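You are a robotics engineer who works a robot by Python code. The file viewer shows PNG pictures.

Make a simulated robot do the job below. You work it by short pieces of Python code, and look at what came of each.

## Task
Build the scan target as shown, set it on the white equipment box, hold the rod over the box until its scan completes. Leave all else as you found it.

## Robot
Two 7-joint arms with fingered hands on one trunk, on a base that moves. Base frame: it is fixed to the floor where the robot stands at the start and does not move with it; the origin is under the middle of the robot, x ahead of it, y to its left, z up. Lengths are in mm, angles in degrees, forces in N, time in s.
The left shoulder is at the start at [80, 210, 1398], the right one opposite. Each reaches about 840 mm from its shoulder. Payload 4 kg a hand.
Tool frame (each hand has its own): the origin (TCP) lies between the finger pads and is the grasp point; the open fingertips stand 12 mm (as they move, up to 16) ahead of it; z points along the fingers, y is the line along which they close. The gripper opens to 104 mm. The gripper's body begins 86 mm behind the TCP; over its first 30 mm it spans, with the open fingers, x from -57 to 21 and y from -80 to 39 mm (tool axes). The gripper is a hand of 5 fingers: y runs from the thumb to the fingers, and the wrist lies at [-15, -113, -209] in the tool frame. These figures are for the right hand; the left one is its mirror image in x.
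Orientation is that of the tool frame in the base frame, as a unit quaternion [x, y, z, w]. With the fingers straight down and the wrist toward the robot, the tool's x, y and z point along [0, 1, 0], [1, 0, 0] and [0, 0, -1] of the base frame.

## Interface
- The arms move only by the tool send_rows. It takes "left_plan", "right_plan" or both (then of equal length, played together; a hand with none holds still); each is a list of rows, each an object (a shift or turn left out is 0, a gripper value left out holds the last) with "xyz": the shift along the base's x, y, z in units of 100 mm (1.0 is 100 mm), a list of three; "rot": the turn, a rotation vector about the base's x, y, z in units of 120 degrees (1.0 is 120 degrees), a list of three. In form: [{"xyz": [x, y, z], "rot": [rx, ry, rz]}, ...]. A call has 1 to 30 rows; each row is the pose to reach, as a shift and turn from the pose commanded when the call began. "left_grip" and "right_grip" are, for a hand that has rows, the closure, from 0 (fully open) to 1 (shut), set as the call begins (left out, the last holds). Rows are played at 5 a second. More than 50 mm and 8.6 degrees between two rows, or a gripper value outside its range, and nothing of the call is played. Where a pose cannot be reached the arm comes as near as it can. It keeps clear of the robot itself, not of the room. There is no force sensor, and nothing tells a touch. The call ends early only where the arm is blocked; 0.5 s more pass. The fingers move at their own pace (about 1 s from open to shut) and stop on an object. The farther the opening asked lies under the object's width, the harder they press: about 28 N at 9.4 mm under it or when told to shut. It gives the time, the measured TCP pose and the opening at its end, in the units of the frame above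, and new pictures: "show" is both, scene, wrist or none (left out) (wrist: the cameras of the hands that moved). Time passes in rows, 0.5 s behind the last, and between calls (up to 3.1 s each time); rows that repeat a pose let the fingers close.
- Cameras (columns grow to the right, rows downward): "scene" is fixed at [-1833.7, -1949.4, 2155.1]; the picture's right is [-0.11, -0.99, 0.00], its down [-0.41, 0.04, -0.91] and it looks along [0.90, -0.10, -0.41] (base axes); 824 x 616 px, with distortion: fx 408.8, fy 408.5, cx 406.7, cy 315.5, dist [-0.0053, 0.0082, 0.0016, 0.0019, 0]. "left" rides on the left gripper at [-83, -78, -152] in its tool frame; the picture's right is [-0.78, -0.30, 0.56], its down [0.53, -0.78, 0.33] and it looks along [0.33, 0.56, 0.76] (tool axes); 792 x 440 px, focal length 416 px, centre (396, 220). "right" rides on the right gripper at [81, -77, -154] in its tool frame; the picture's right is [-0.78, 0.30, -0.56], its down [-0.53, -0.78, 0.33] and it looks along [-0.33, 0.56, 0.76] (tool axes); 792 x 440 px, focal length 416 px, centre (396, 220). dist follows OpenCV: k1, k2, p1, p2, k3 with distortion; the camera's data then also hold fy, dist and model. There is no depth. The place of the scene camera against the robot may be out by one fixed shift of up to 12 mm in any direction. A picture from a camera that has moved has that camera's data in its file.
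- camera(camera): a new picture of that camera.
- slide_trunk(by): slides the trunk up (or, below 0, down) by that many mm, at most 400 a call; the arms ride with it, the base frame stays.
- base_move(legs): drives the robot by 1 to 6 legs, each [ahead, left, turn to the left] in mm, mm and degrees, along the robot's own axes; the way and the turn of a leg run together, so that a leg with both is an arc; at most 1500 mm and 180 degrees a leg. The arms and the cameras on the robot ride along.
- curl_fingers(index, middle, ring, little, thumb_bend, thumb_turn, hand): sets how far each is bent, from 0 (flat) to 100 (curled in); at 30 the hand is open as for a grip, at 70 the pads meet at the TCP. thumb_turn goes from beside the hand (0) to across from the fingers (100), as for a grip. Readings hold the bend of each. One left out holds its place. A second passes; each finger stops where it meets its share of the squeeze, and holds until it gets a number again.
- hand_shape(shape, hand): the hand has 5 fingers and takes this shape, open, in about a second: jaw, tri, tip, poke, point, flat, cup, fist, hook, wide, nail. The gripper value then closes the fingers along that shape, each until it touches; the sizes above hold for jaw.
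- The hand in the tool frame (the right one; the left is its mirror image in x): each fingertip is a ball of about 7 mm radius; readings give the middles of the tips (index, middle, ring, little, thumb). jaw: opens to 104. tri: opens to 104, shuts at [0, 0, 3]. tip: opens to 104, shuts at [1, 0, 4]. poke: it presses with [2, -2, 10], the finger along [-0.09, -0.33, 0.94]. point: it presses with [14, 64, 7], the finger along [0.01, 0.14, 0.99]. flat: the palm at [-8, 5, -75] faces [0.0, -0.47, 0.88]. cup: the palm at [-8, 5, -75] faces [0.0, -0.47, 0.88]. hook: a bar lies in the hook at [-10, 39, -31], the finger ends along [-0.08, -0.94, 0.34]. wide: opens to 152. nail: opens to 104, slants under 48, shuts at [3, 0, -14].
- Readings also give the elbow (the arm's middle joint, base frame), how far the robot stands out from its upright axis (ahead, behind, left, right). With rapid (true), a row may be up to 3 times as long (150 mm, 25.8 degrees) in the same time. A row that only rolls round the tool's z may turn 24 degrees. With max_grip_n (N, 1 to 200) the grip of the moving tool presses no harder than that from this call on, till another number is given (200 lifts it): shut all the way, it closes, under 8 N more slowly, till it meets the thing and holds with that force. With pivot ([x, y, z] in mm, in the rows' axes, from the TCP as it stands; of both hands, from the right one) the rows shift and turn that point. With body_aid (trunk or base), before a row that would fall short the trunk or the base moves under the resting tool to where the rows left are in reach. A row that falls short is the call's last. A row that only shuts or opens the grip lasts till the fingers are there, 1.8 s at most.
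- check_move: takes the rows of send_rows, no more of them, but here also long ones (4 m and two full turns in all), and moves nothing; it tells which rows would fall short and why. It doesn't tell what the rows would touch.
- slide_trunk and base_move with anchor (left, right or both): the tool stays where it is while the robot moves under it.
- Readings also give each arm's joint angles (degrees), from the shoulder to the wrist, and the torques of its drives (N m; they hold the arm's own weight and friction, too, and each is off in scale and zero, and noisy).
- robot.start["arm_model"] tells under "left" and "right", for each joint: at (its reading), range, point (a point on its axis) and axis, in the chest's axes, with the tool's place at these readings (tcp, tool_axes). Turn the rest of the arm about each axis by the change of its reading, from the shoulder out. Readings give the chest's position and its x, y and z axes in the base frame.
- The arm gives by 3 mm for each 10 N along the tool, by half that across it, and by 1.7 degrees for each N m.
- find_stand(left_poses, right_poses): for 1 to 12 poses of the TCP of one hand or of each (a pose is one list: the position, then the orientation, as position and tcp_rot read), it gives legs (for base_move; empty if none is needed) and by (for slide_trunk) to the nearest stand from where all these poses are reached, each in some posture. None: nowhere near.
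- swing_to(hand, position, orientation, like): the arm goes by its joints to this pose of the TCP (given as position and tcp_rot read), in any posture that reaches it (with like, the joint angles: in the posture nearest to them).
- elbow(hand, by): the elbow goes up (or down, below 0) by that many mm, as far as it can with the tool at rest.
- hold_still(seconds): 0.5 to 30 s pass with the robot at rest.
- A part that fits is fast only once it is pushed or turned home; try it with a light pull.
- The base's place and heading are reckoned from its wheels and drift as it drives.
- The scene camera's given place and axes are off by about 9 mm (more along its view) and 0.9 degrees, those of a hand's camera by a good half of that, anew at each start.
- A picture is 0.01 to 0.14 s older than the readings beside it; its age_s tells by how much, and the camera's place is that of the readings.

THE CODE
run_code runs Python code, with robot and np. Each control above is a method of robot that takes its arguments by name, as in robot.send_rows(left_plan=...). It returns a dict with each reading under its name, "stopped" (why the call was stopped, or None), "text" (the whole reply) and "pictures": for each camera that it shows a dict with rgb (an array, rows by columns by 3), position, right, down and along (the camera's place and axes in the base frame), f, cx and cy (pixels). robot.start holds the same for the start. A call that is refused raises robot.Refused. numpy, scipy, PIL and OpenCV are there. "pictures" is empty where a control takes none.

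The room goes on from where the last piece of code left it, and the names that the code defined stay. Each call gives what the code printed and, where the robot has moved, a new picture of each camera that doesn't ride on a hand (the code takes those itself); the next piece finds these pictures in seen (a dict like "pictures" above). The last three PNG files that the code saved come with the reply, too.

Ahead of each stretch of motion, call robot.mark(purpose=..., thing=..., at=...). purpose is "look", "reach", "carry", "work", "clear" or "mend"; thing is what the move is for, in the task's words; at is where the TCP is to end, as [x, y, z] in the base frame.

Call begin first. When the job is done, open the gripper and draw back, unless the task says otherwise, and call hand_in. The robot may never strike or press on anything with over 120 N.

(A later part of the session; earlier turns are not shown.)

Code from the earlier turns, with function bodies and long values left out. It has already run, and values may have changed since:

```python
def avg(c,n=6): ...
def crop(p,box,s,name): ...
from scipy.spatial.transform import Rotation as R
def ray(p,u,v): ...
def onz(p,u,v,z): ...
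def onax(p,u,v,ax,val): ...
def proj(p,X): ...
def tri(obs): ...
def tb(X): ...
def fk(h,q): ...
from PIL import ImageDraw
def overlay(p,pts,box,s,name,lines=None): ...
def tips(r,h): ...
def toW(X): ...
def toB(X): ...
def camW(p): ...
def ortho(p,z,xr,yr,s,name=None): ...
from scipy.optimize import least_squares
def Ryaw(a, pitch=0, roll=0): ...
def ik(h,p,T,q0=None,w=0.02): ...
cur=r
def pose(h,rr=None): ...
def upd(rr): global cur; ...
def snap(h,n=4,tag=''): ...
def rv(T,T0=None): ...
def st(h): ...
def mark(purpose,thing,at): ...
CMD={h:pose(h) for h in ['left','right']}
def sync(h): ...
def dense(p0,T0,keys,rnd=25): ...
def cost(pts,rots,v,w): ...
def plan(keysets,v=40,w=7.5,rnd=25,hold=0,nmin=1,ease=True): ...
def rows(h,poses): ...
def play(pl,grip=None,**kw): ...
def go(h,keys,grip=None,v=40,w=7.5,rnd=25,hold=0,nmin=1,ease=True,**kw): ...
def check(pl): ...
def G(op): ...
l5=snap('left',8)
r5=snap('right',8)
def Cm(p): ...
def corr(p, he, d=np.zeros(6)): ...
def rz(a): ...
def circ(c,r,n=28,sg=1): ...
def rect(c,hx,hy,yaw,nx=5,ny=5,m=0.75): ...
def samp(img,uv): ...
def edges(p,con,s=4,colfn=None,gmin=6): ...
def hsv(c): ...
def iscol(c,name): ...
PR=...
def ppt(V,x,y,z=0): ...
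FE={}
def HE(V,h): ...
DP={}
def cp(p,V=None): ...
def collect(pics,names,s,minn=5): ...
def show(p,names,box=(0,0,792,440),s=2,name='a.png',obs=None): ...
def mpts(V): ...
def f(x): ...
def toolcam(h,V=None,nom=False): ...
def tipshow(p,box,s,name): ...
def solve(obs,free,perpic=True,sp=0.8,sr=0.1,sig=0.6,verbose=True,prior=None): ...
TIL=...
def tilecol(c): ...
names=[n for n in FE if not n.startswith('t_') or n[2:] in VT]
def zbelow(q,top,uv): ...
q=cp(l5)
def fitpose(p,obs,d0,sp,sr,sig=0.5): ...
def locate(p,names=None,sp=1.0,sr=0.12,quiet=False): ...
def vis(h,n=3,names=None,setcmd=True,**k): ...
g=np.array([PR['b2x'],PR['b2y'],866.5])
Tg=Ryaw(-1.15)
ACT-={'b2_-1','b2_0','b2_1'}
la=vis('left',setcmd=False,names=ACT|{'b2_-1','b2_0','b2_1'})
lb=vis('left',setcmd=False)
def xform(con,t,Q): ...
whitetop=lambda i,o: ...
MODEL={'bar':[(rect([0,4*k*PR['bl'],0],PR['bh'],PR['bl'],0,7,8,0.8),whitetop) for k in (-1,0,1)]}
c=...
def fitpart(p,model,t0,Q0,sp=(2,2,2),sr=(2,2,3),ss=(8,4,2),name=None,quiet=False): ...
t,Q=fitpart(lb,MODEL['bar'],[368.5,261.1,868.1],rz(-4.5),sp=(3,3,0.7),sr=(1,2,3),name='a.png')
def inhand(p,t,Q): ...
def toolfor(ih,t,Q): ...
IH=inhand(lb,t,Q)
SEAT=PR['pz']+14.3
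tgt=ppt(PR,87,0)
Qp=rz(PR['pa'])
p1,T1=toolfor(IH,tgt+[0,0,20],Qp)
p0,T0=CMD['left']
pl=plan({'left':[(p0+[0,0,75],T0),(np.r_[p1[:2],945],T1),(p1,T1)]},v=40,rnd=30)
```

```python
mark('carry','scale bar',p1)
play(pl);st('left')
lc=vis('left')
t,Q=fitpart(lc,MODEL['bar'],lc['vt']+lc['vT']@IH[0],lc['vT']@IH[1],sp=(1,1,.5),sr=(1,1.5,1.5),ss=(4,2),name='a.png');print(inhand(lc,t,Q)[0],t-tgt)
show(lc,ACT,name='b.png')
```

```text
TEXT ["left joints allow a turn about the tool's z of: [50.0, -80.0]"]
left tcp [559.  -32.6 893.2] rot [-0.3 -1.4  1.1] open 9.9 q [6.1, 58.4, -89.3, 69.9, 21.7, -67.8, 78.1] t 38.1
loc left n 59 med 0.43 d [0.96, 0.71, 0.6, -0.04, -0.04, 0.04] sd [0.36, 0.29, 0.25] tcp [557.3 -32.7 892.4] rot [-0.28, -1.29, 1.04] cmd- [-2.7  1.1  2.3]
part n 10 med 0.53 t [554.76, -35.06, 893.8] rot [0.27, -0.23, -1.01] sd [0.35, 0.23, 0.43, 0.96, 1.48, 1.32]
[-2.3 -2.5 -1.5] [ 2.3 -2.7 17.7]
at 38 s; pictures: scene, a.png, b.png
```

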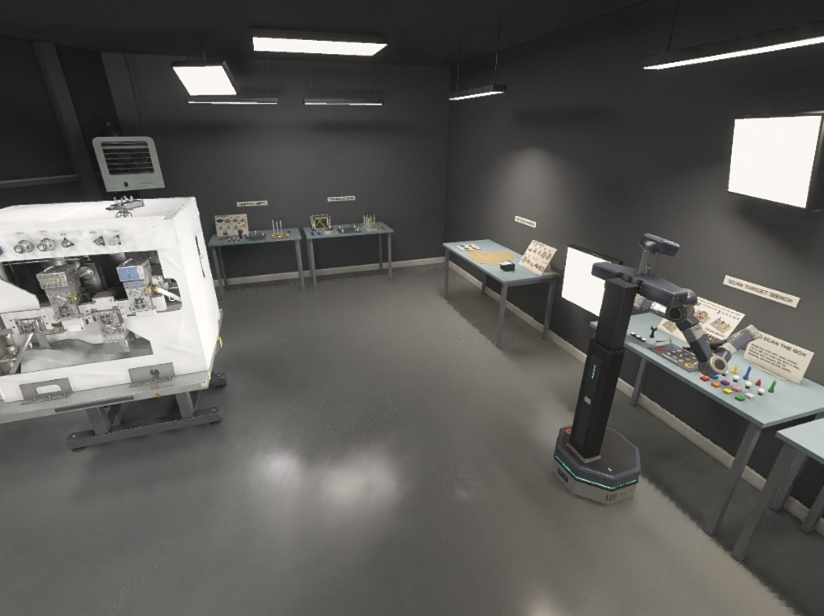

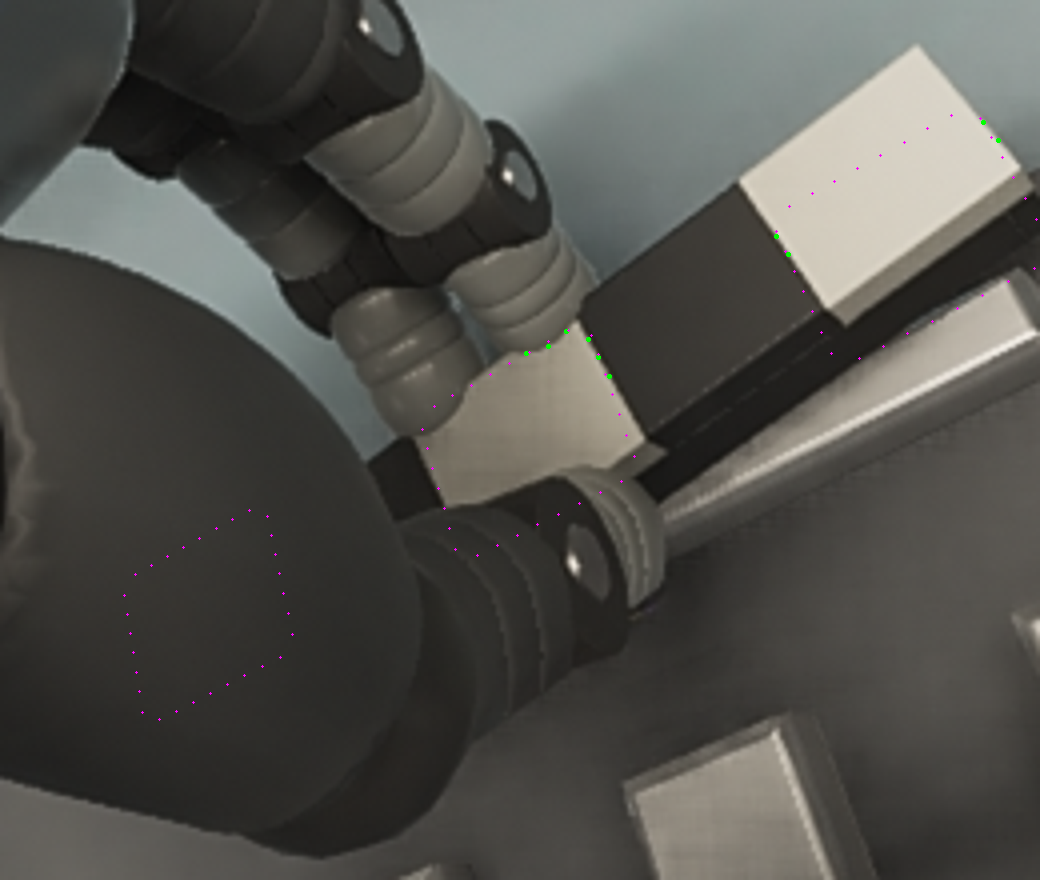

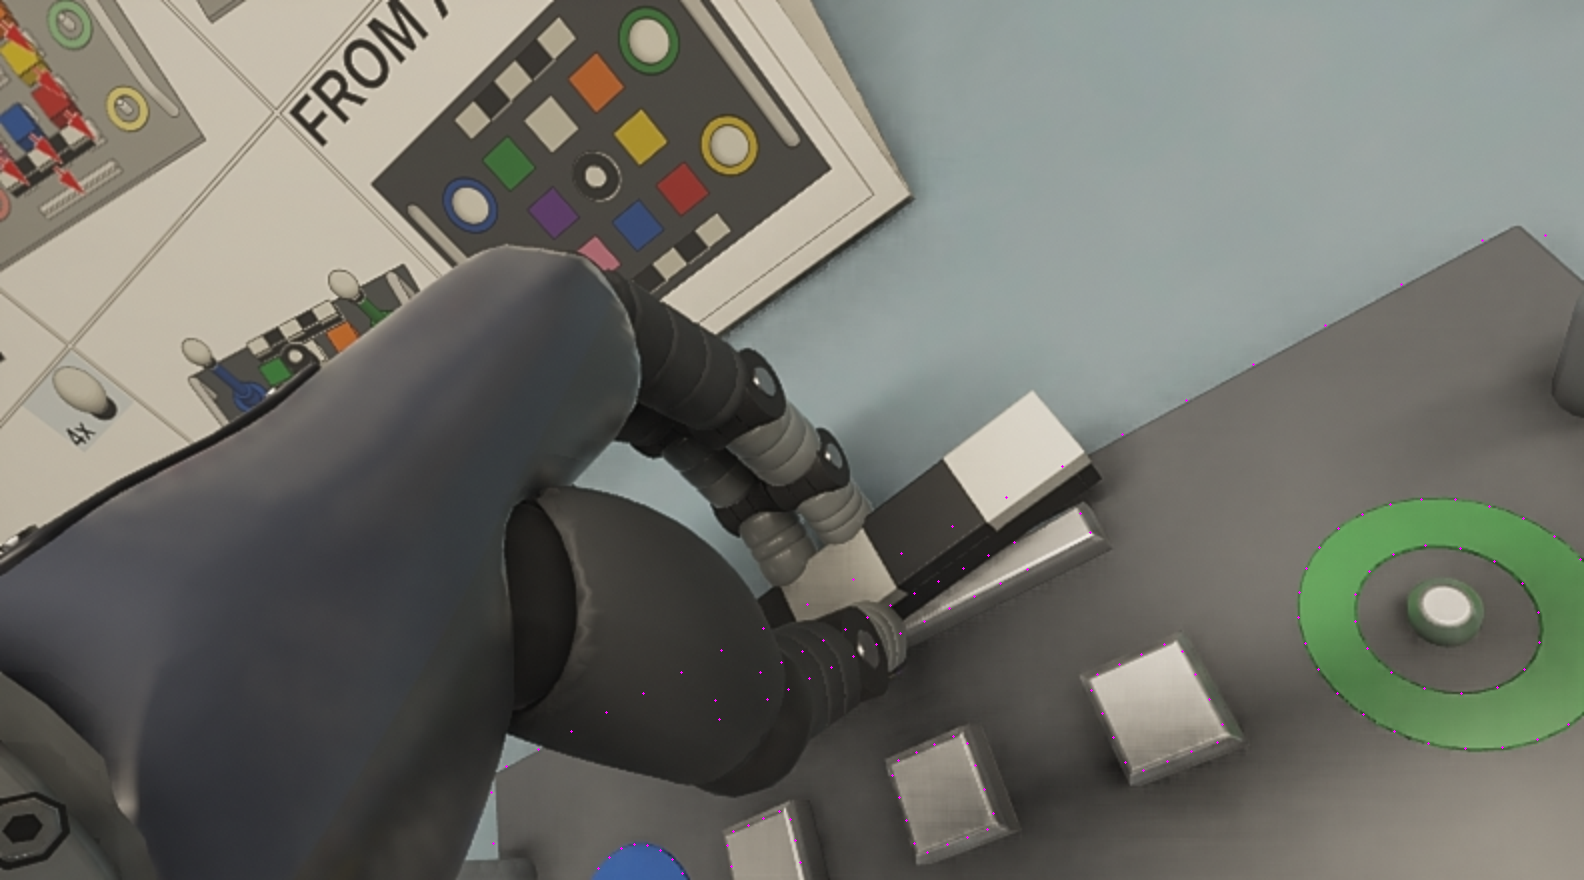

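```python
def fitcorners(p,P,uv,t0,Q0,sp=(4,4,3),sr=(6,6,10)):
    q=cp(p);P=np.array(P,float);uv=np.array(uv,float)
    def ps(x): return t0+x[:3],R.from_rotvec(np.radians(x[3:])).as_matrix()@Q0
    def f(x): t,Q=ps(x);return np.r_[(proj(q,P@Q.T+t)-uv).ravel()/0.4,x/np.r_[sp,sr]]
    s=least_squares(f,np.zeros(6));t,Q=ps(s.x);print('corners',t,rv(Q,np.eye(3)),s.fun[:-6]*0.4);return t,Q
bh,bl=PR['bh'],PR['bl']
t,Q=fitcorners(lc,[[bh,-5*bl,0],[-bh,-5*bl,0],[bh,-3*bl,0],[-bh,-3*bl,0],[-bh,-bl,0]],np.array([[1032,391],[1085,453],[943,461],[987,525],[895,590]])/2-.5,t,Q)
t,Q=fitpart(lc,MODEL['bar'],t,Q,sp=(3,3,3),sr=(5,5,5),ss=(3,2),name='a.png');print(inhand(lc,t,Q)[0],t-tgt)
print(cur['left_fingertips'],cur['left_bend'])
rr=snap('right',4);crop(rr,(300,0,650,280),4,'b.png')
```

```text
corners [554.8 -35.2 894.6] [2.2 1.4 8.7] [ 0.3  0.3 -0.3  0.1 -0.1 -0.5 -0.1 -0.4  0.2  0.5]
part n 39 med 0.09 t [555.7, -35.21, 893.56] rot [2.28, -0.14, 8.5] sd [0.3, 0.11, 0.52, 1.01, 0.71, 0.46]
[-2.5 -1.6 -1.2] [ 3.2 -2.9 17.4]
[[-7.8, 13.7, 4.3], [8.2, 11.3, 3.1], [24.8, -3.9, -64.9], [36.6, -6.0, -70.1], [-3.3, -13.7, 2.7]] [65.0, 67.0, 100.0, 100.0, 65.0, 100.0]
at 38 s; pictures: a.png, b.png
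```

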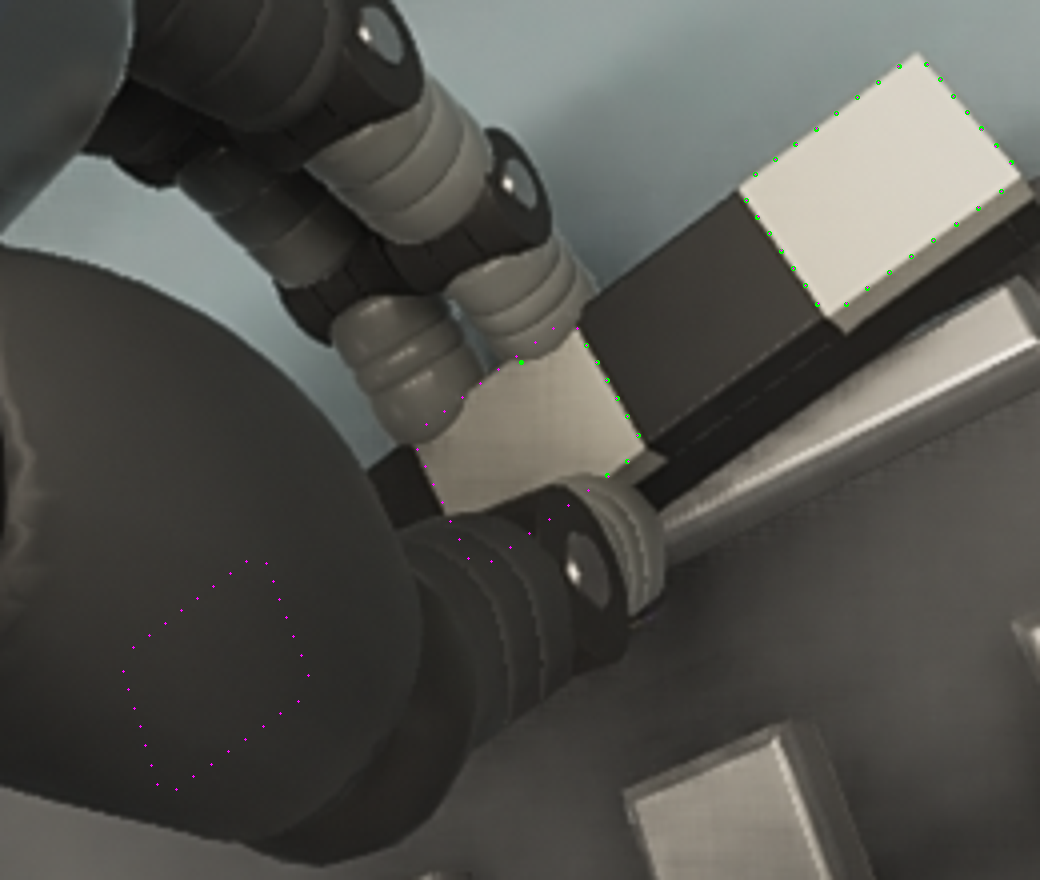

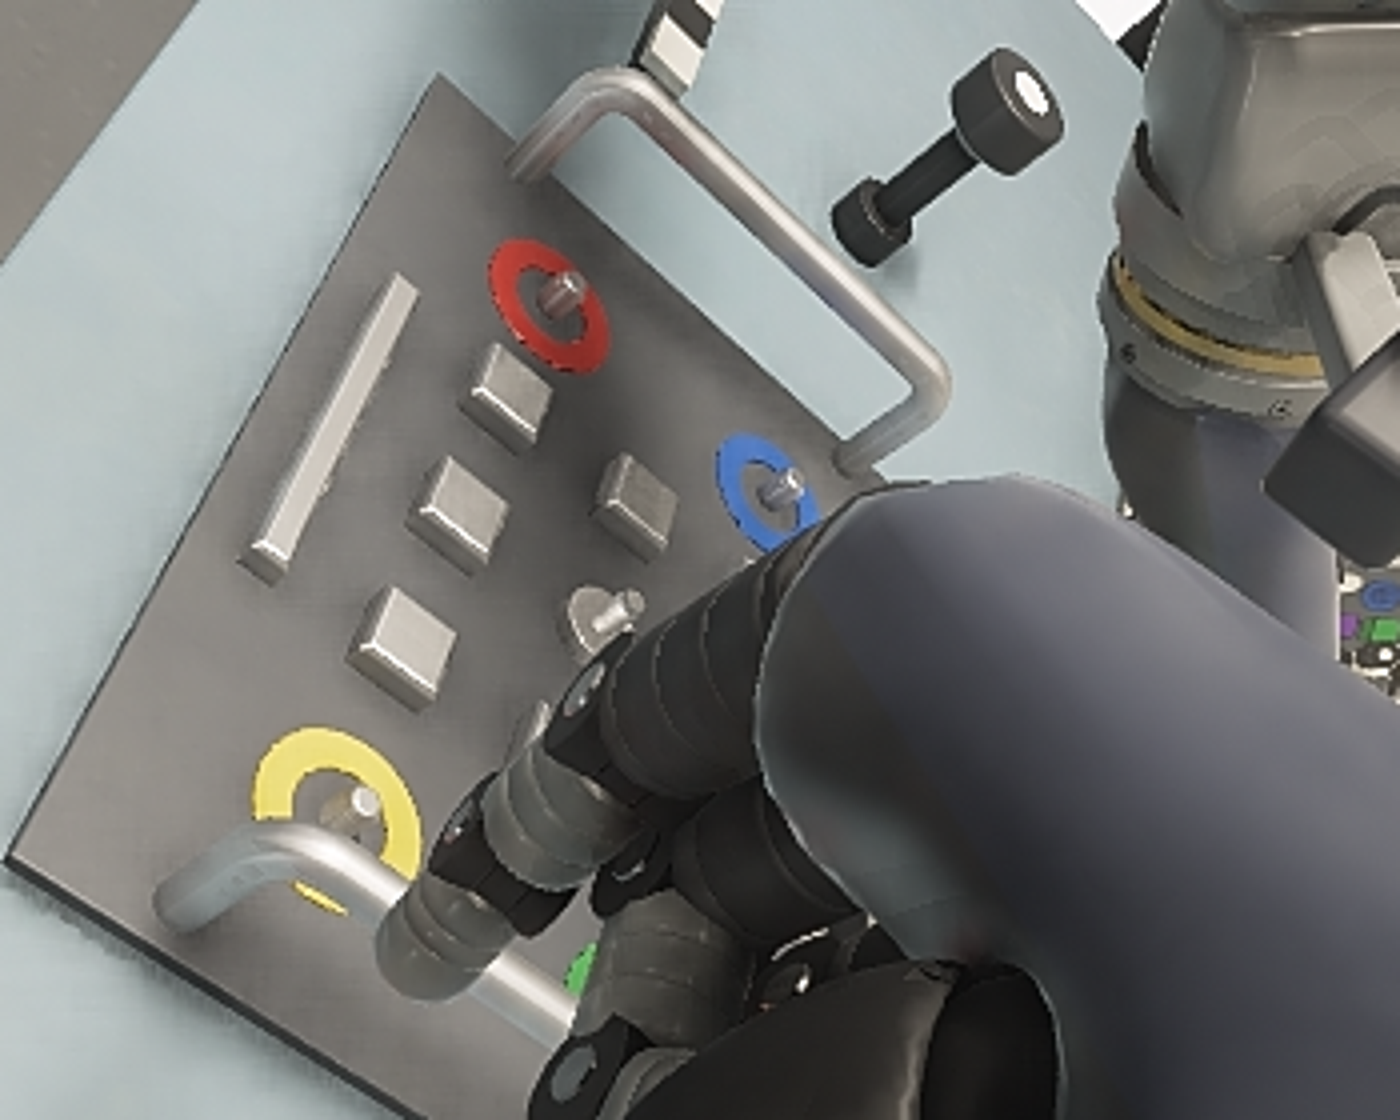

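```python
IH=inhand(lc,t,Q)
p1,T1=toolfor(IH,tgt+[0,0,11],Qp)
mark('carry','scale bar',p1)
go('left',[(p1,T1)],v=15,w=5);st('left')
ld=vis('left')
t,Q=fitpart(ld,MODEL['bar'],ld['vt']+ld['vT']@IH[0],ld['vT']@IH[1],sp=(1,1,1),sr=(1.5,1.5,2),ss=(6,4,2),name='a.png');print(inhand(ld,t,Q)[0],t-tgt)
show(ld,ACT,(330,100,792,440),3,name='b.png')
```

```text
TEXT ["left joints allow a turn about the tool's z of: [40.0, -90.0]"]
left tcp [554.2 -29.4 887.7] rot [-2.6 -1.3 -8.7] open 10.0 q [12.2, 57.4, -91.5, 72.8, 23.8, -58.6, 68.9] t 38.9
loc left n 79 med 0.35 d [0.38, 0.92, 0.15, 0.06, -0.11, 0.09] sd [0.31, 0.33, 0.21] tcp [554.4 -29.6 887.6] rot [-2.54, -1.4, -8.71] cmd- [ 0.1 -0.6 -1.7]
part n 44 med 0.11 t [552.67, -30.95, 889.04] rot [0.14, 0.02, -4.82] sd [0.22, 0.07, 0.33, 0.62, 0.63, 0.35]
[-1.7 -1.4 -1.5] [ 0.2  1.4 12.9]
at 39 s; pictures: scene, a.png, b.png
```

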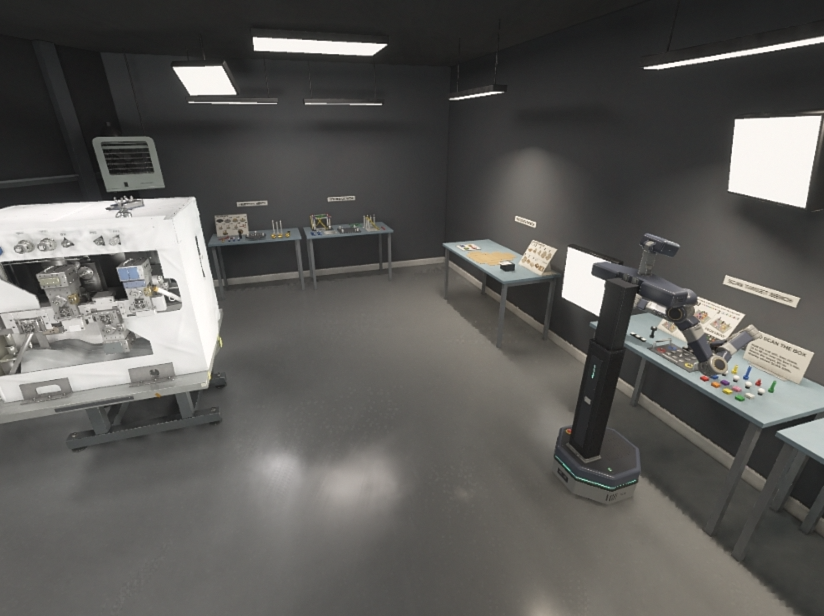

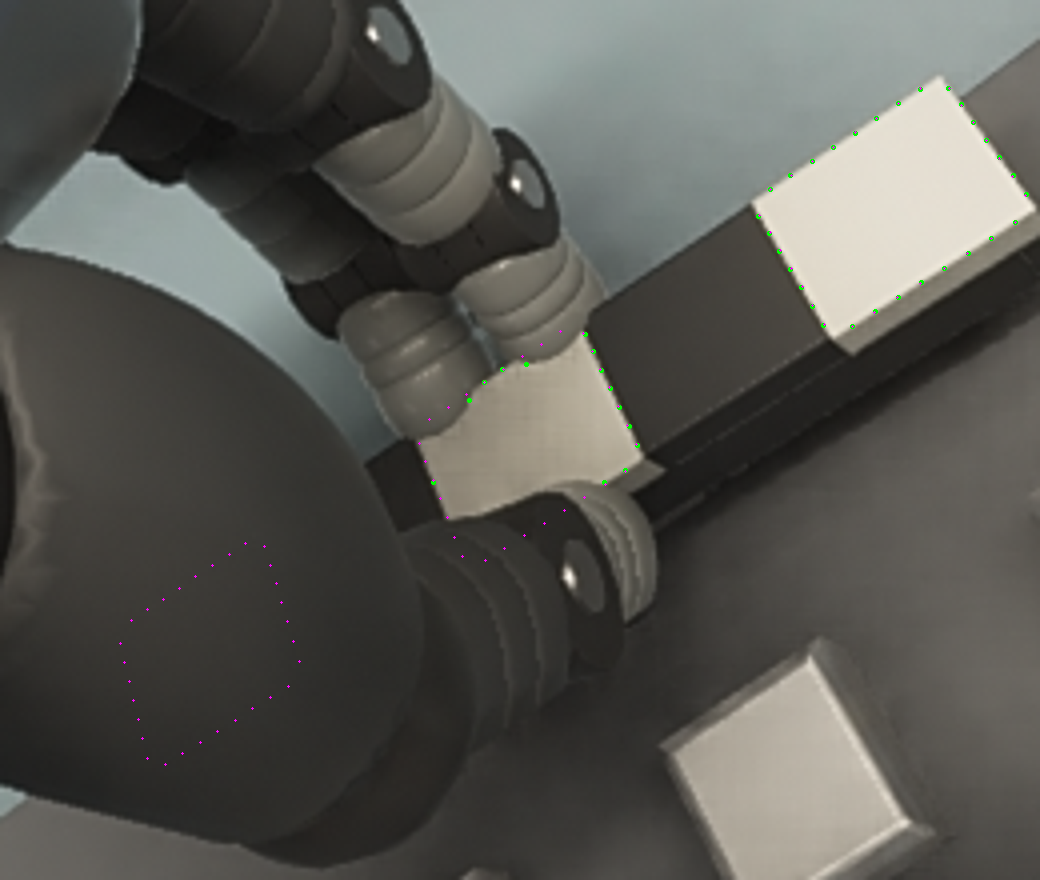

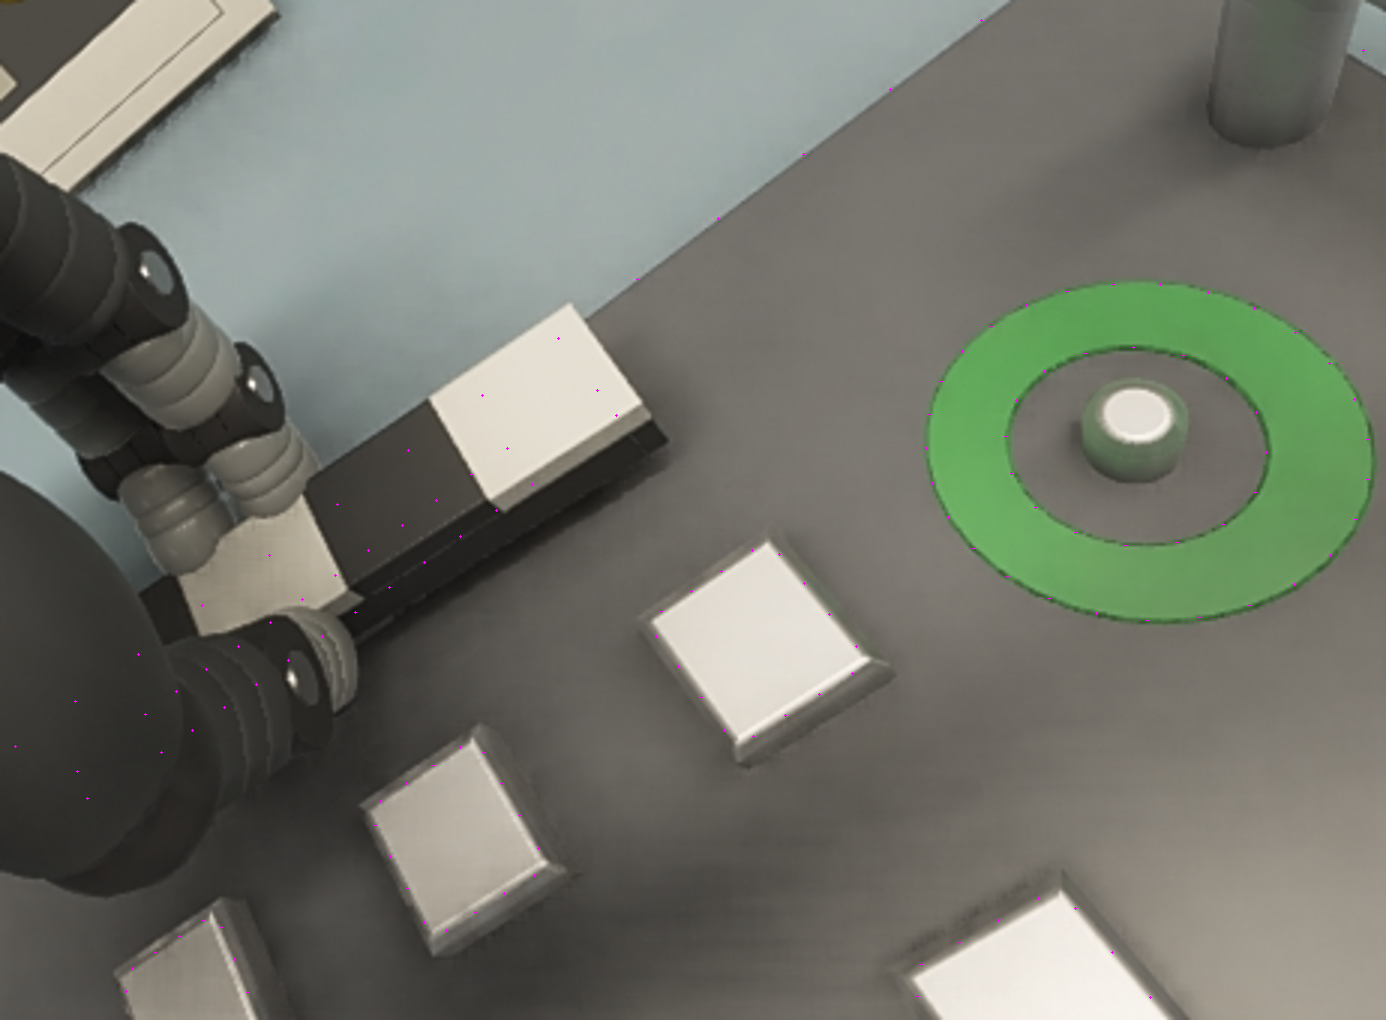

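```python
def meas(h,model,IH,name='a.png',**k):
    p=vis(h,setcmd=k.pop('setcmd',True))
    a=dict(sp=(1,1,1),sr=(1.5,1.5,2),ss=(6,4,2));a.update(k)
    t,Q=fitpart(p,model,p['vt']+p['vT']@IH[0],p['vT']@IH[1],name=name,**a)
    ih=inhand(p,t,Q);print('inhand',ih[0],'yaw in hand %.1f'%(rv(Q,np.eye(3))[2]-rv(p['vT'])[2]),'err',(t-tgt).round(2).tolist(),'open',cur[h+'_opening'])
    return p,t,Q,ih
IH=inhand(ld,t,Q)
p1,T1=toolfor(IH,tgt+[0,0,7.5],Qp)
go('left',[(p1,T1)],v=15,w=5);st('left')
le,t,Q,IH=meas('left',MODEL['bar'],IH);print(cur['left_fingertips'])
```

```text
TEXT ["left joints allow a turn about the tool's z of: [40.0, -90.0]"]
left tcp [554.2 -31.5 884. ] rot [-2.9 -1.3 -4.7] open 10.2 q [10.7, 56.4, -90.4, 71.9, 21.8, -60.9, 72.8] t 39.6
loc left n 72 med 0.40 d [0.13, 0.84, 0.35, 0.02, -0.03, 0.05] sd [0.3, 0.34, 0.25] tcp [553.7 -30.2 884.6] rot [-2.82, -1.32, -4.79] cmd- [ 0.4 -0.6 -2.5]
part n 23 med 0.20 t [552.38, -30.79, 886.96] rot [-1.45, 1.11, -6.45] sd [0.25, 0.14, 0.38, 1.15, 1.12, 0.63]
inhand [-0.8 -1.2 -2.3] yaw in hand -1.7 err [-0.09, 1.54, 10.84] open 10.2
[[-7.8, 13.7, 4.3], [6.3, 13.9, 2.3], [24.8, -3.9, -64.9], [36.6, -6.0, -70.1], [0.6, -12.9, 1.3]]
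at 40 s; pictures: scene, a.png
```

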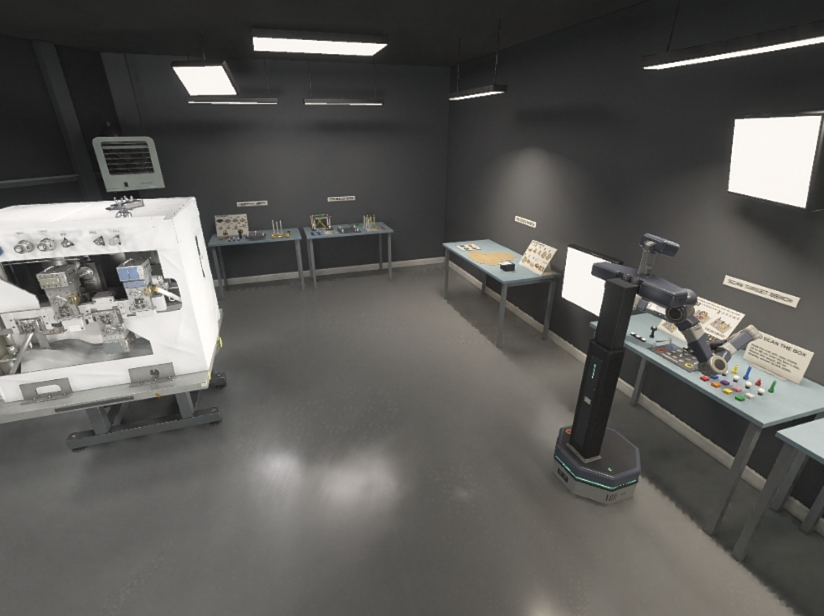

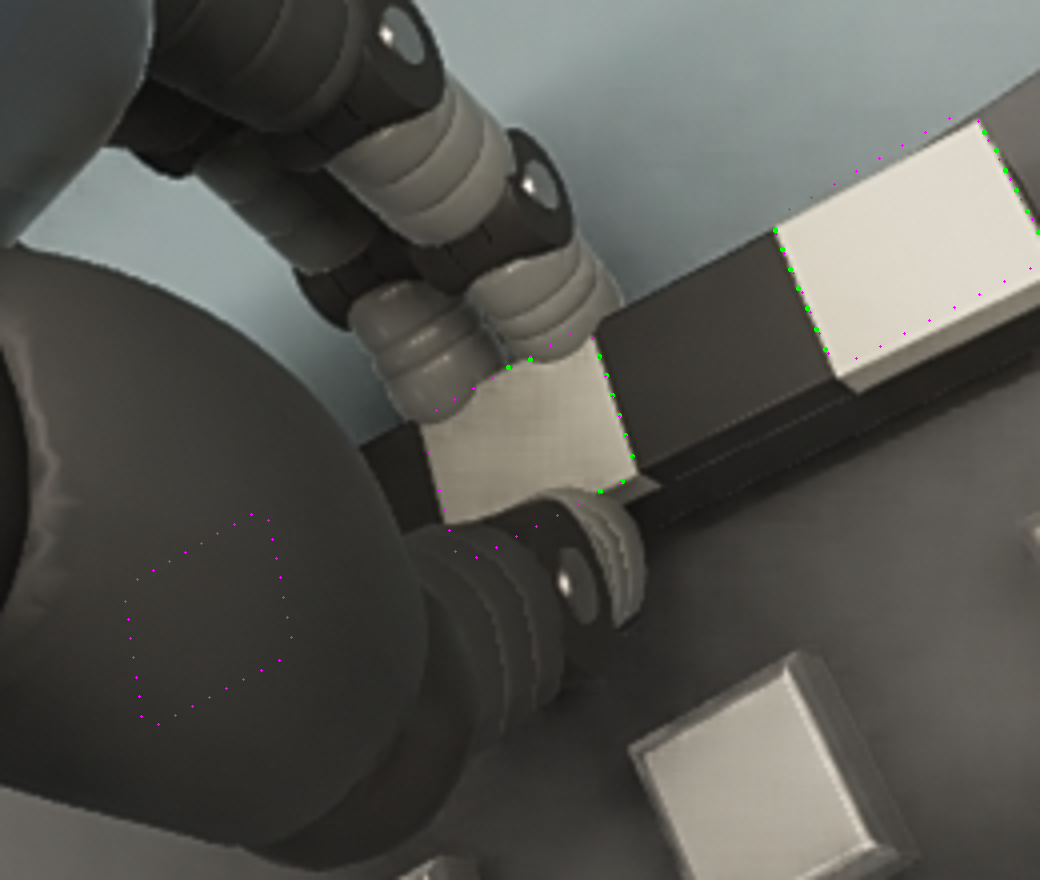

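```python
p0,T0=CMD['left']
T1=rz(3.6)@T0
go('left',[(p0+[0,-1,0],T1)],grip=G(11),v=15,w=5,hold=2);st('left')
lf=vis('left');print(cur['left_fingertips'])
def fitany(p,model,t0,Q0,yaws=(-8,-4,0,4,8),name='a.png',**k):
    best=None
    for a in yaws:
        try: t,Q=fitpart(p,model,t0,rz(a)@Q0,sp=(2,2,1.5),sr=(2,2,4),ss=(6,3,2),quiet=True)
        except Exception as e: continue
        q=cp(p);n=0
        for con,fn in model:
            if callable(con): con=con(q,t,Q)
            c=xform(con,t,Q);e=edges(q,c,2,fn)
            n+=(abs(((proj(q,c[0][e[:,0].astype(int)])-e[:,1:3])*e[:,3:5]).sum(1))<0.6).sum()
        if best is None or n>best[0]: best=(n,t,Q)
    return fitpart(p,model,best[1],best[2],sp=(1.5,1.5,1),sr=(2,2,3),ss=(2,),name=name)
t,Q=fitany(lf,MODEL['bar'],lf['vt']+lf['vT']@IH[0],Qp);IH=inhand(lf,t,Q);print(IH[0],t-tgt)
```

```text
TEXT ["left joints allow a turn about the tool's z of: [50.0, -80.0]"]
left tcp [553.  -32.6 882.9] rot [-2.7 -1.3 -1.4] open 13.2 q [8.9, 56.7, -90.3, 71.1, 21.0, -63.5, 77.0] t 40.7
loc left n 73 med 0.35 d [0.44, 1.09, -0.66, -0.08, -0.11, -0.03] sd [0.32, 0.28, 0.19] tcp [553.7 -32.3 882.9] rot [-2.78, -1.41, -1.28] cmd- [-0.   1.   1.7]
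[[-9.2, 12.5, 4.3], [8.0, 14.8, 4.2], [24.4, -7.4, -60.1], [36.1, -8.8, -65.2], [0.3, -15.0, 3.5]]
part n 42 med 0.14 t [551.94, -31.99, 886.55] rot [-0.76, 1.0, -7.48] sd [0.22, 0.12, 0.36, 0.7, 0.72, 0.35]
[ 0.  -1.7 -3.7] [-0.5  0.3 10.4]
at 41 s; pictures: scene, a.png
```

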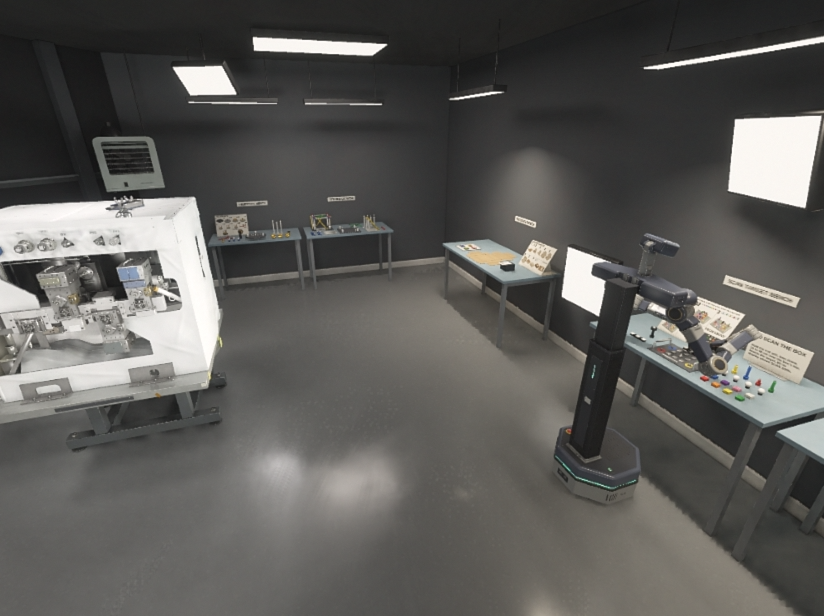

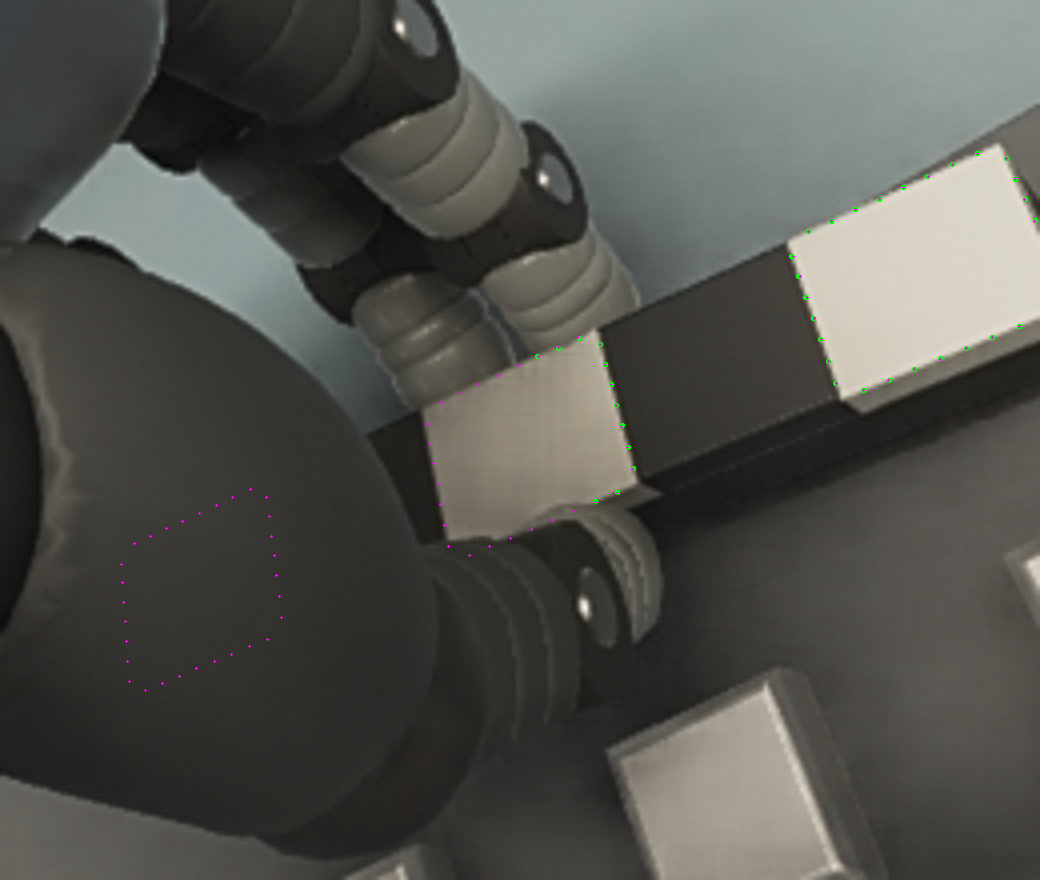

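```python
def boxlines(t,Q,hx,hy,z0,z1):
    L=[]
    c=[(hx,hy),(hx,-hy),(-hx,-hy),(-hx,hy),(hx,hy)]
    for z in (z0,z1): L.append([t+Q@[x,y,z] for x,y in c])
    for x,y in c[:4]: L.append([t+Q@[x,y,z0],t+Q@[x,y,z1]])
    return L
overlay(cp(lf),[],(400,180,620,340),6,'a.png',boxlines(t,Q,9.1,58.1,0,-14.3)+boxlines(ppt(PR,87,0),Qp,3.57,52.5,7.14,7.14))
overlay(cp(lc),[],(440,220,660,410),6,'b.png',boxlines(ppt(PR,87,0),Qp,3.57,52.5,7.14,7.14)+boxlines(ppt(PR,87,0),Qp,5.5,54.5,0,0)+boxlines(ppt(PR,48,-48),Qp,9.55,9.55,7.14,7.14)+boxlines(ppt(PR,48,-48),Qp,11.5,11.5,0,0))
overlay(cp(la),[],(400,90,620,270),6,'c.png',boxlines(np.array([PR['b1x'],PR['b1y'],PR['bz']]),Qp,9.1,58.1,0,-14.3)+boxlines(np.array([PR['b2x'],PR['b2y'],PR['bz']]),Qp,9.1,58.1,0,-14.3))
for p in [lc,ld,le,lf]: print(p['cur']['left_joint torques'],p['cur']['chest position'])
```

```text
[0.04, 15.78, 3.09, 2.77, -0.66, 0.37, -0.14] [86.9, -3488.3, 1297.7]
[-0.29, 15.01, 3.39, 2.99, -0.47, 0.66, -0.2] [87.4, -3488.2, 1297.7]
[-0.66, 13.0, 2.65, 2.31, -0.28, 0.11, -0.14] [86.1, -3486.8, 1299.2]
[-0.45, 14.17, 2.82, 2.56, -0.4, 0.34, -0.16] [86.1, -3487.3, 1298.7]
at 41 s; pictures: a.png, b.png, c.png
```

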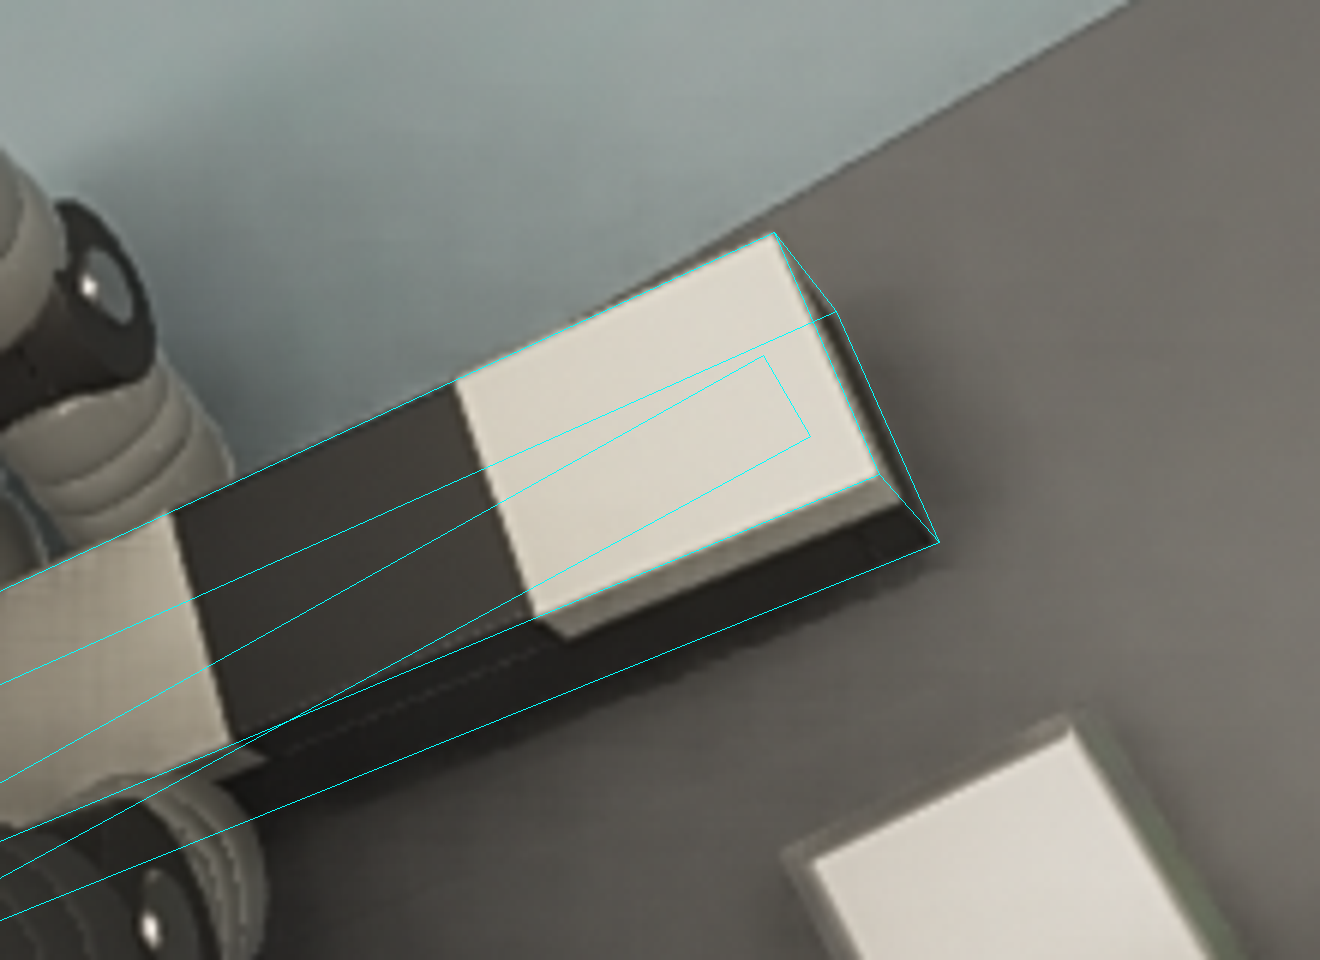

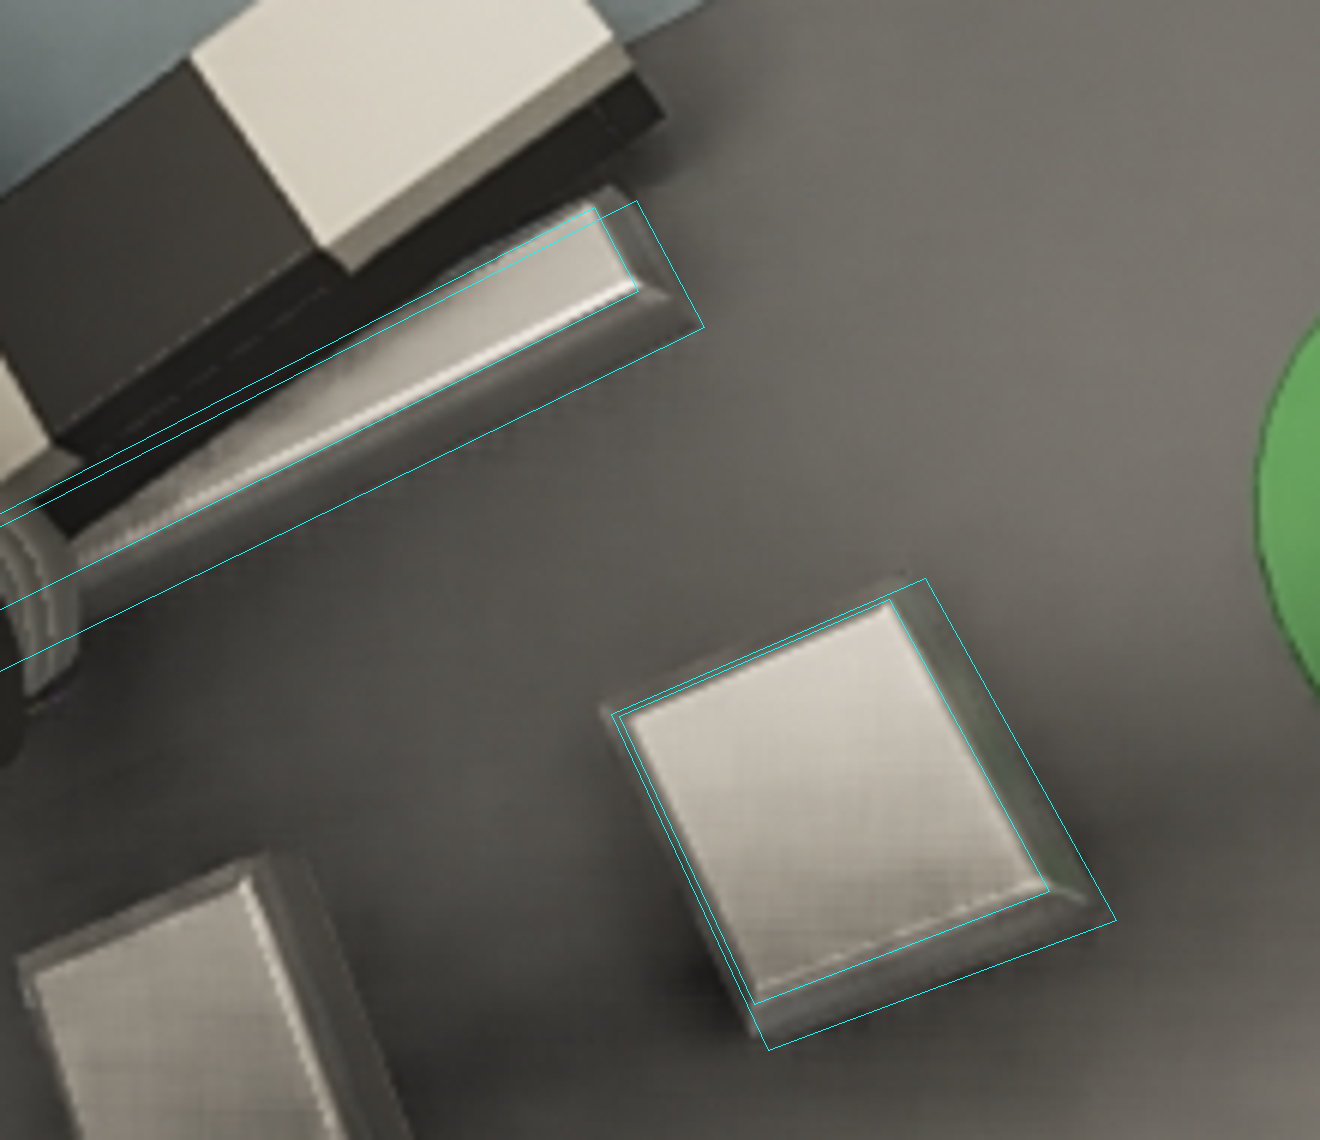

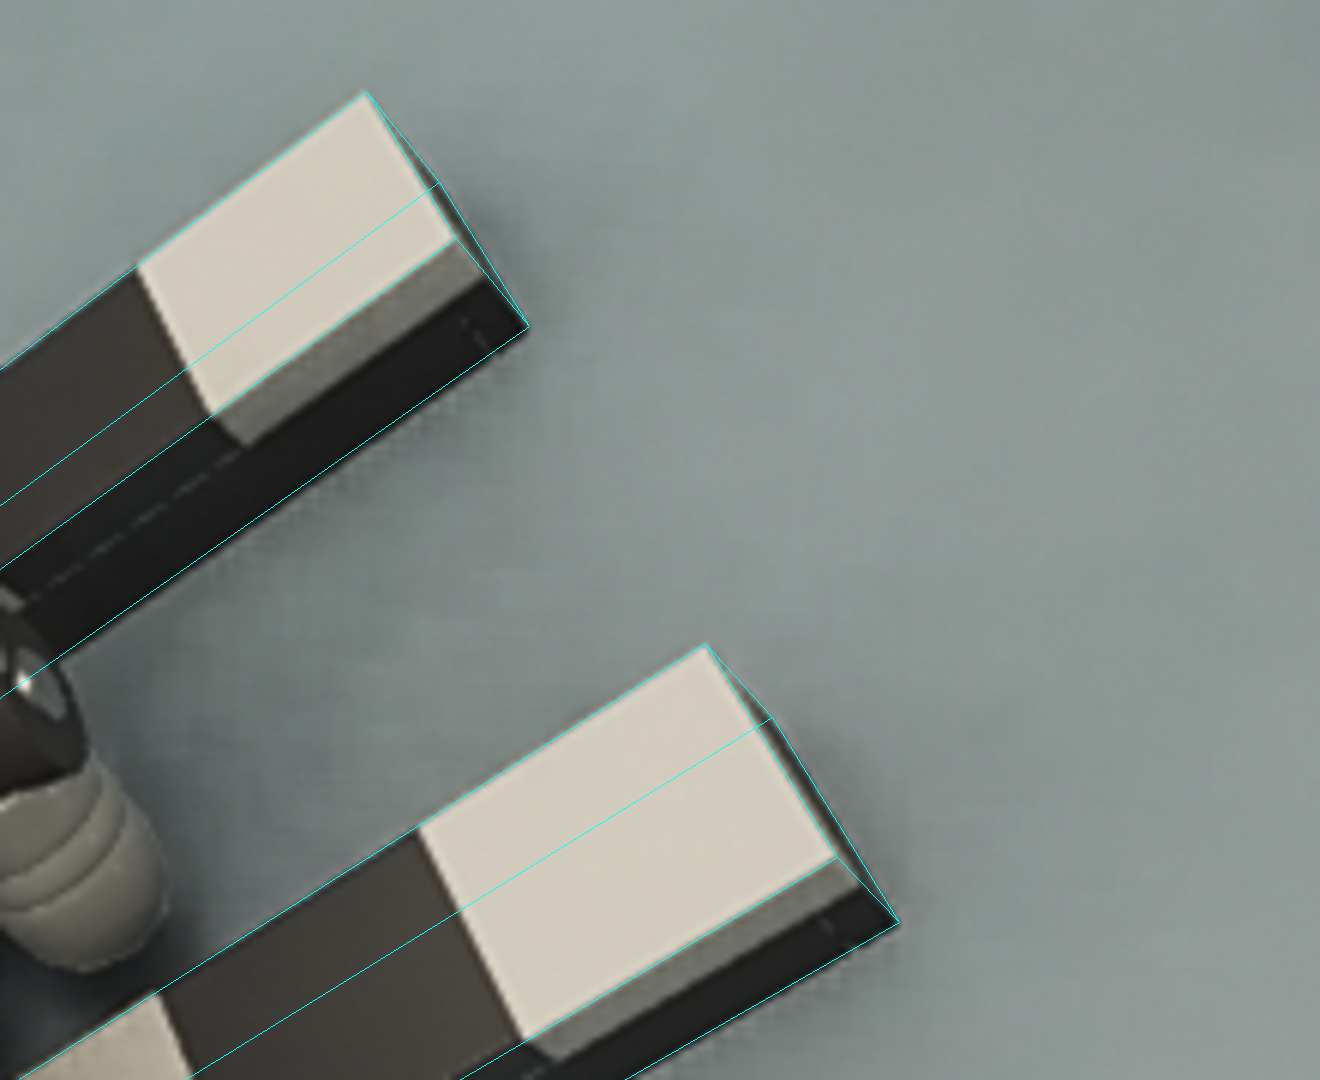

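```python
p0,T0=CMD['left']
mark('mend','scale bar',p0+[0,0,4])
T1=R.from_euler('x',1.0,degrees=True).as_matrix()@rz(4.5)@T0
go('left',[(p0+[0.5,-0.3,4],T1)],v=15,w=5,hold=1);st('left')
lg=vis('left');print(cur['left_fingertips'],cur['left_joint torques'])
t,Q=fitany(lg,MODEL['bar'],lg['vt']+lg['vT']@IH[0],Qp);IH=inhand(lg,t,Q);print(IH[0],t-tgt)
```

```text
TEXT ["left joints allow a turn about the tool's z of: [50.0, -80.0]"]
left tcp [553.8 -32.1 885.5] rot [-1.8 -1.5  3.3] open 13.5 q [6.4, 56.7, -88.9, 70.0, 19.9, -67.6, 80.6] t 41.6
loc left n 59 med 0.40 d [1.41, 0.64, 0.08, -0.06, -0.05, -0.05] sd [0.35, 0.27, 0.22] tcp [554.4 -32.8 885.5] rot [-1.9, -1.57, 3.02] cmd- [-0.2  0.2  1.4]
[[-9.2, 12.5, 4.3], [8.0, 14.8, 4.2], [24.9, -6.3, -63.7], [37.0, -5.4, -70.0], [0.3, -15.0, 3.5]] [-0.32, 15.94, 3.19, 2.68, -0.59, 0.32, -0.17]
part n 41 med 0.13 t [552.6, -32.78, 888.68] rot [-0.64, 0.85, -2.26] sd [0.25, 0.14, 0.36, 0.73, 0.72, 0.36]
[-0.  -1.7 -3.3] [ 0.1 -0.5 12.6]
at 42 s; pictures: scene, a.png
```

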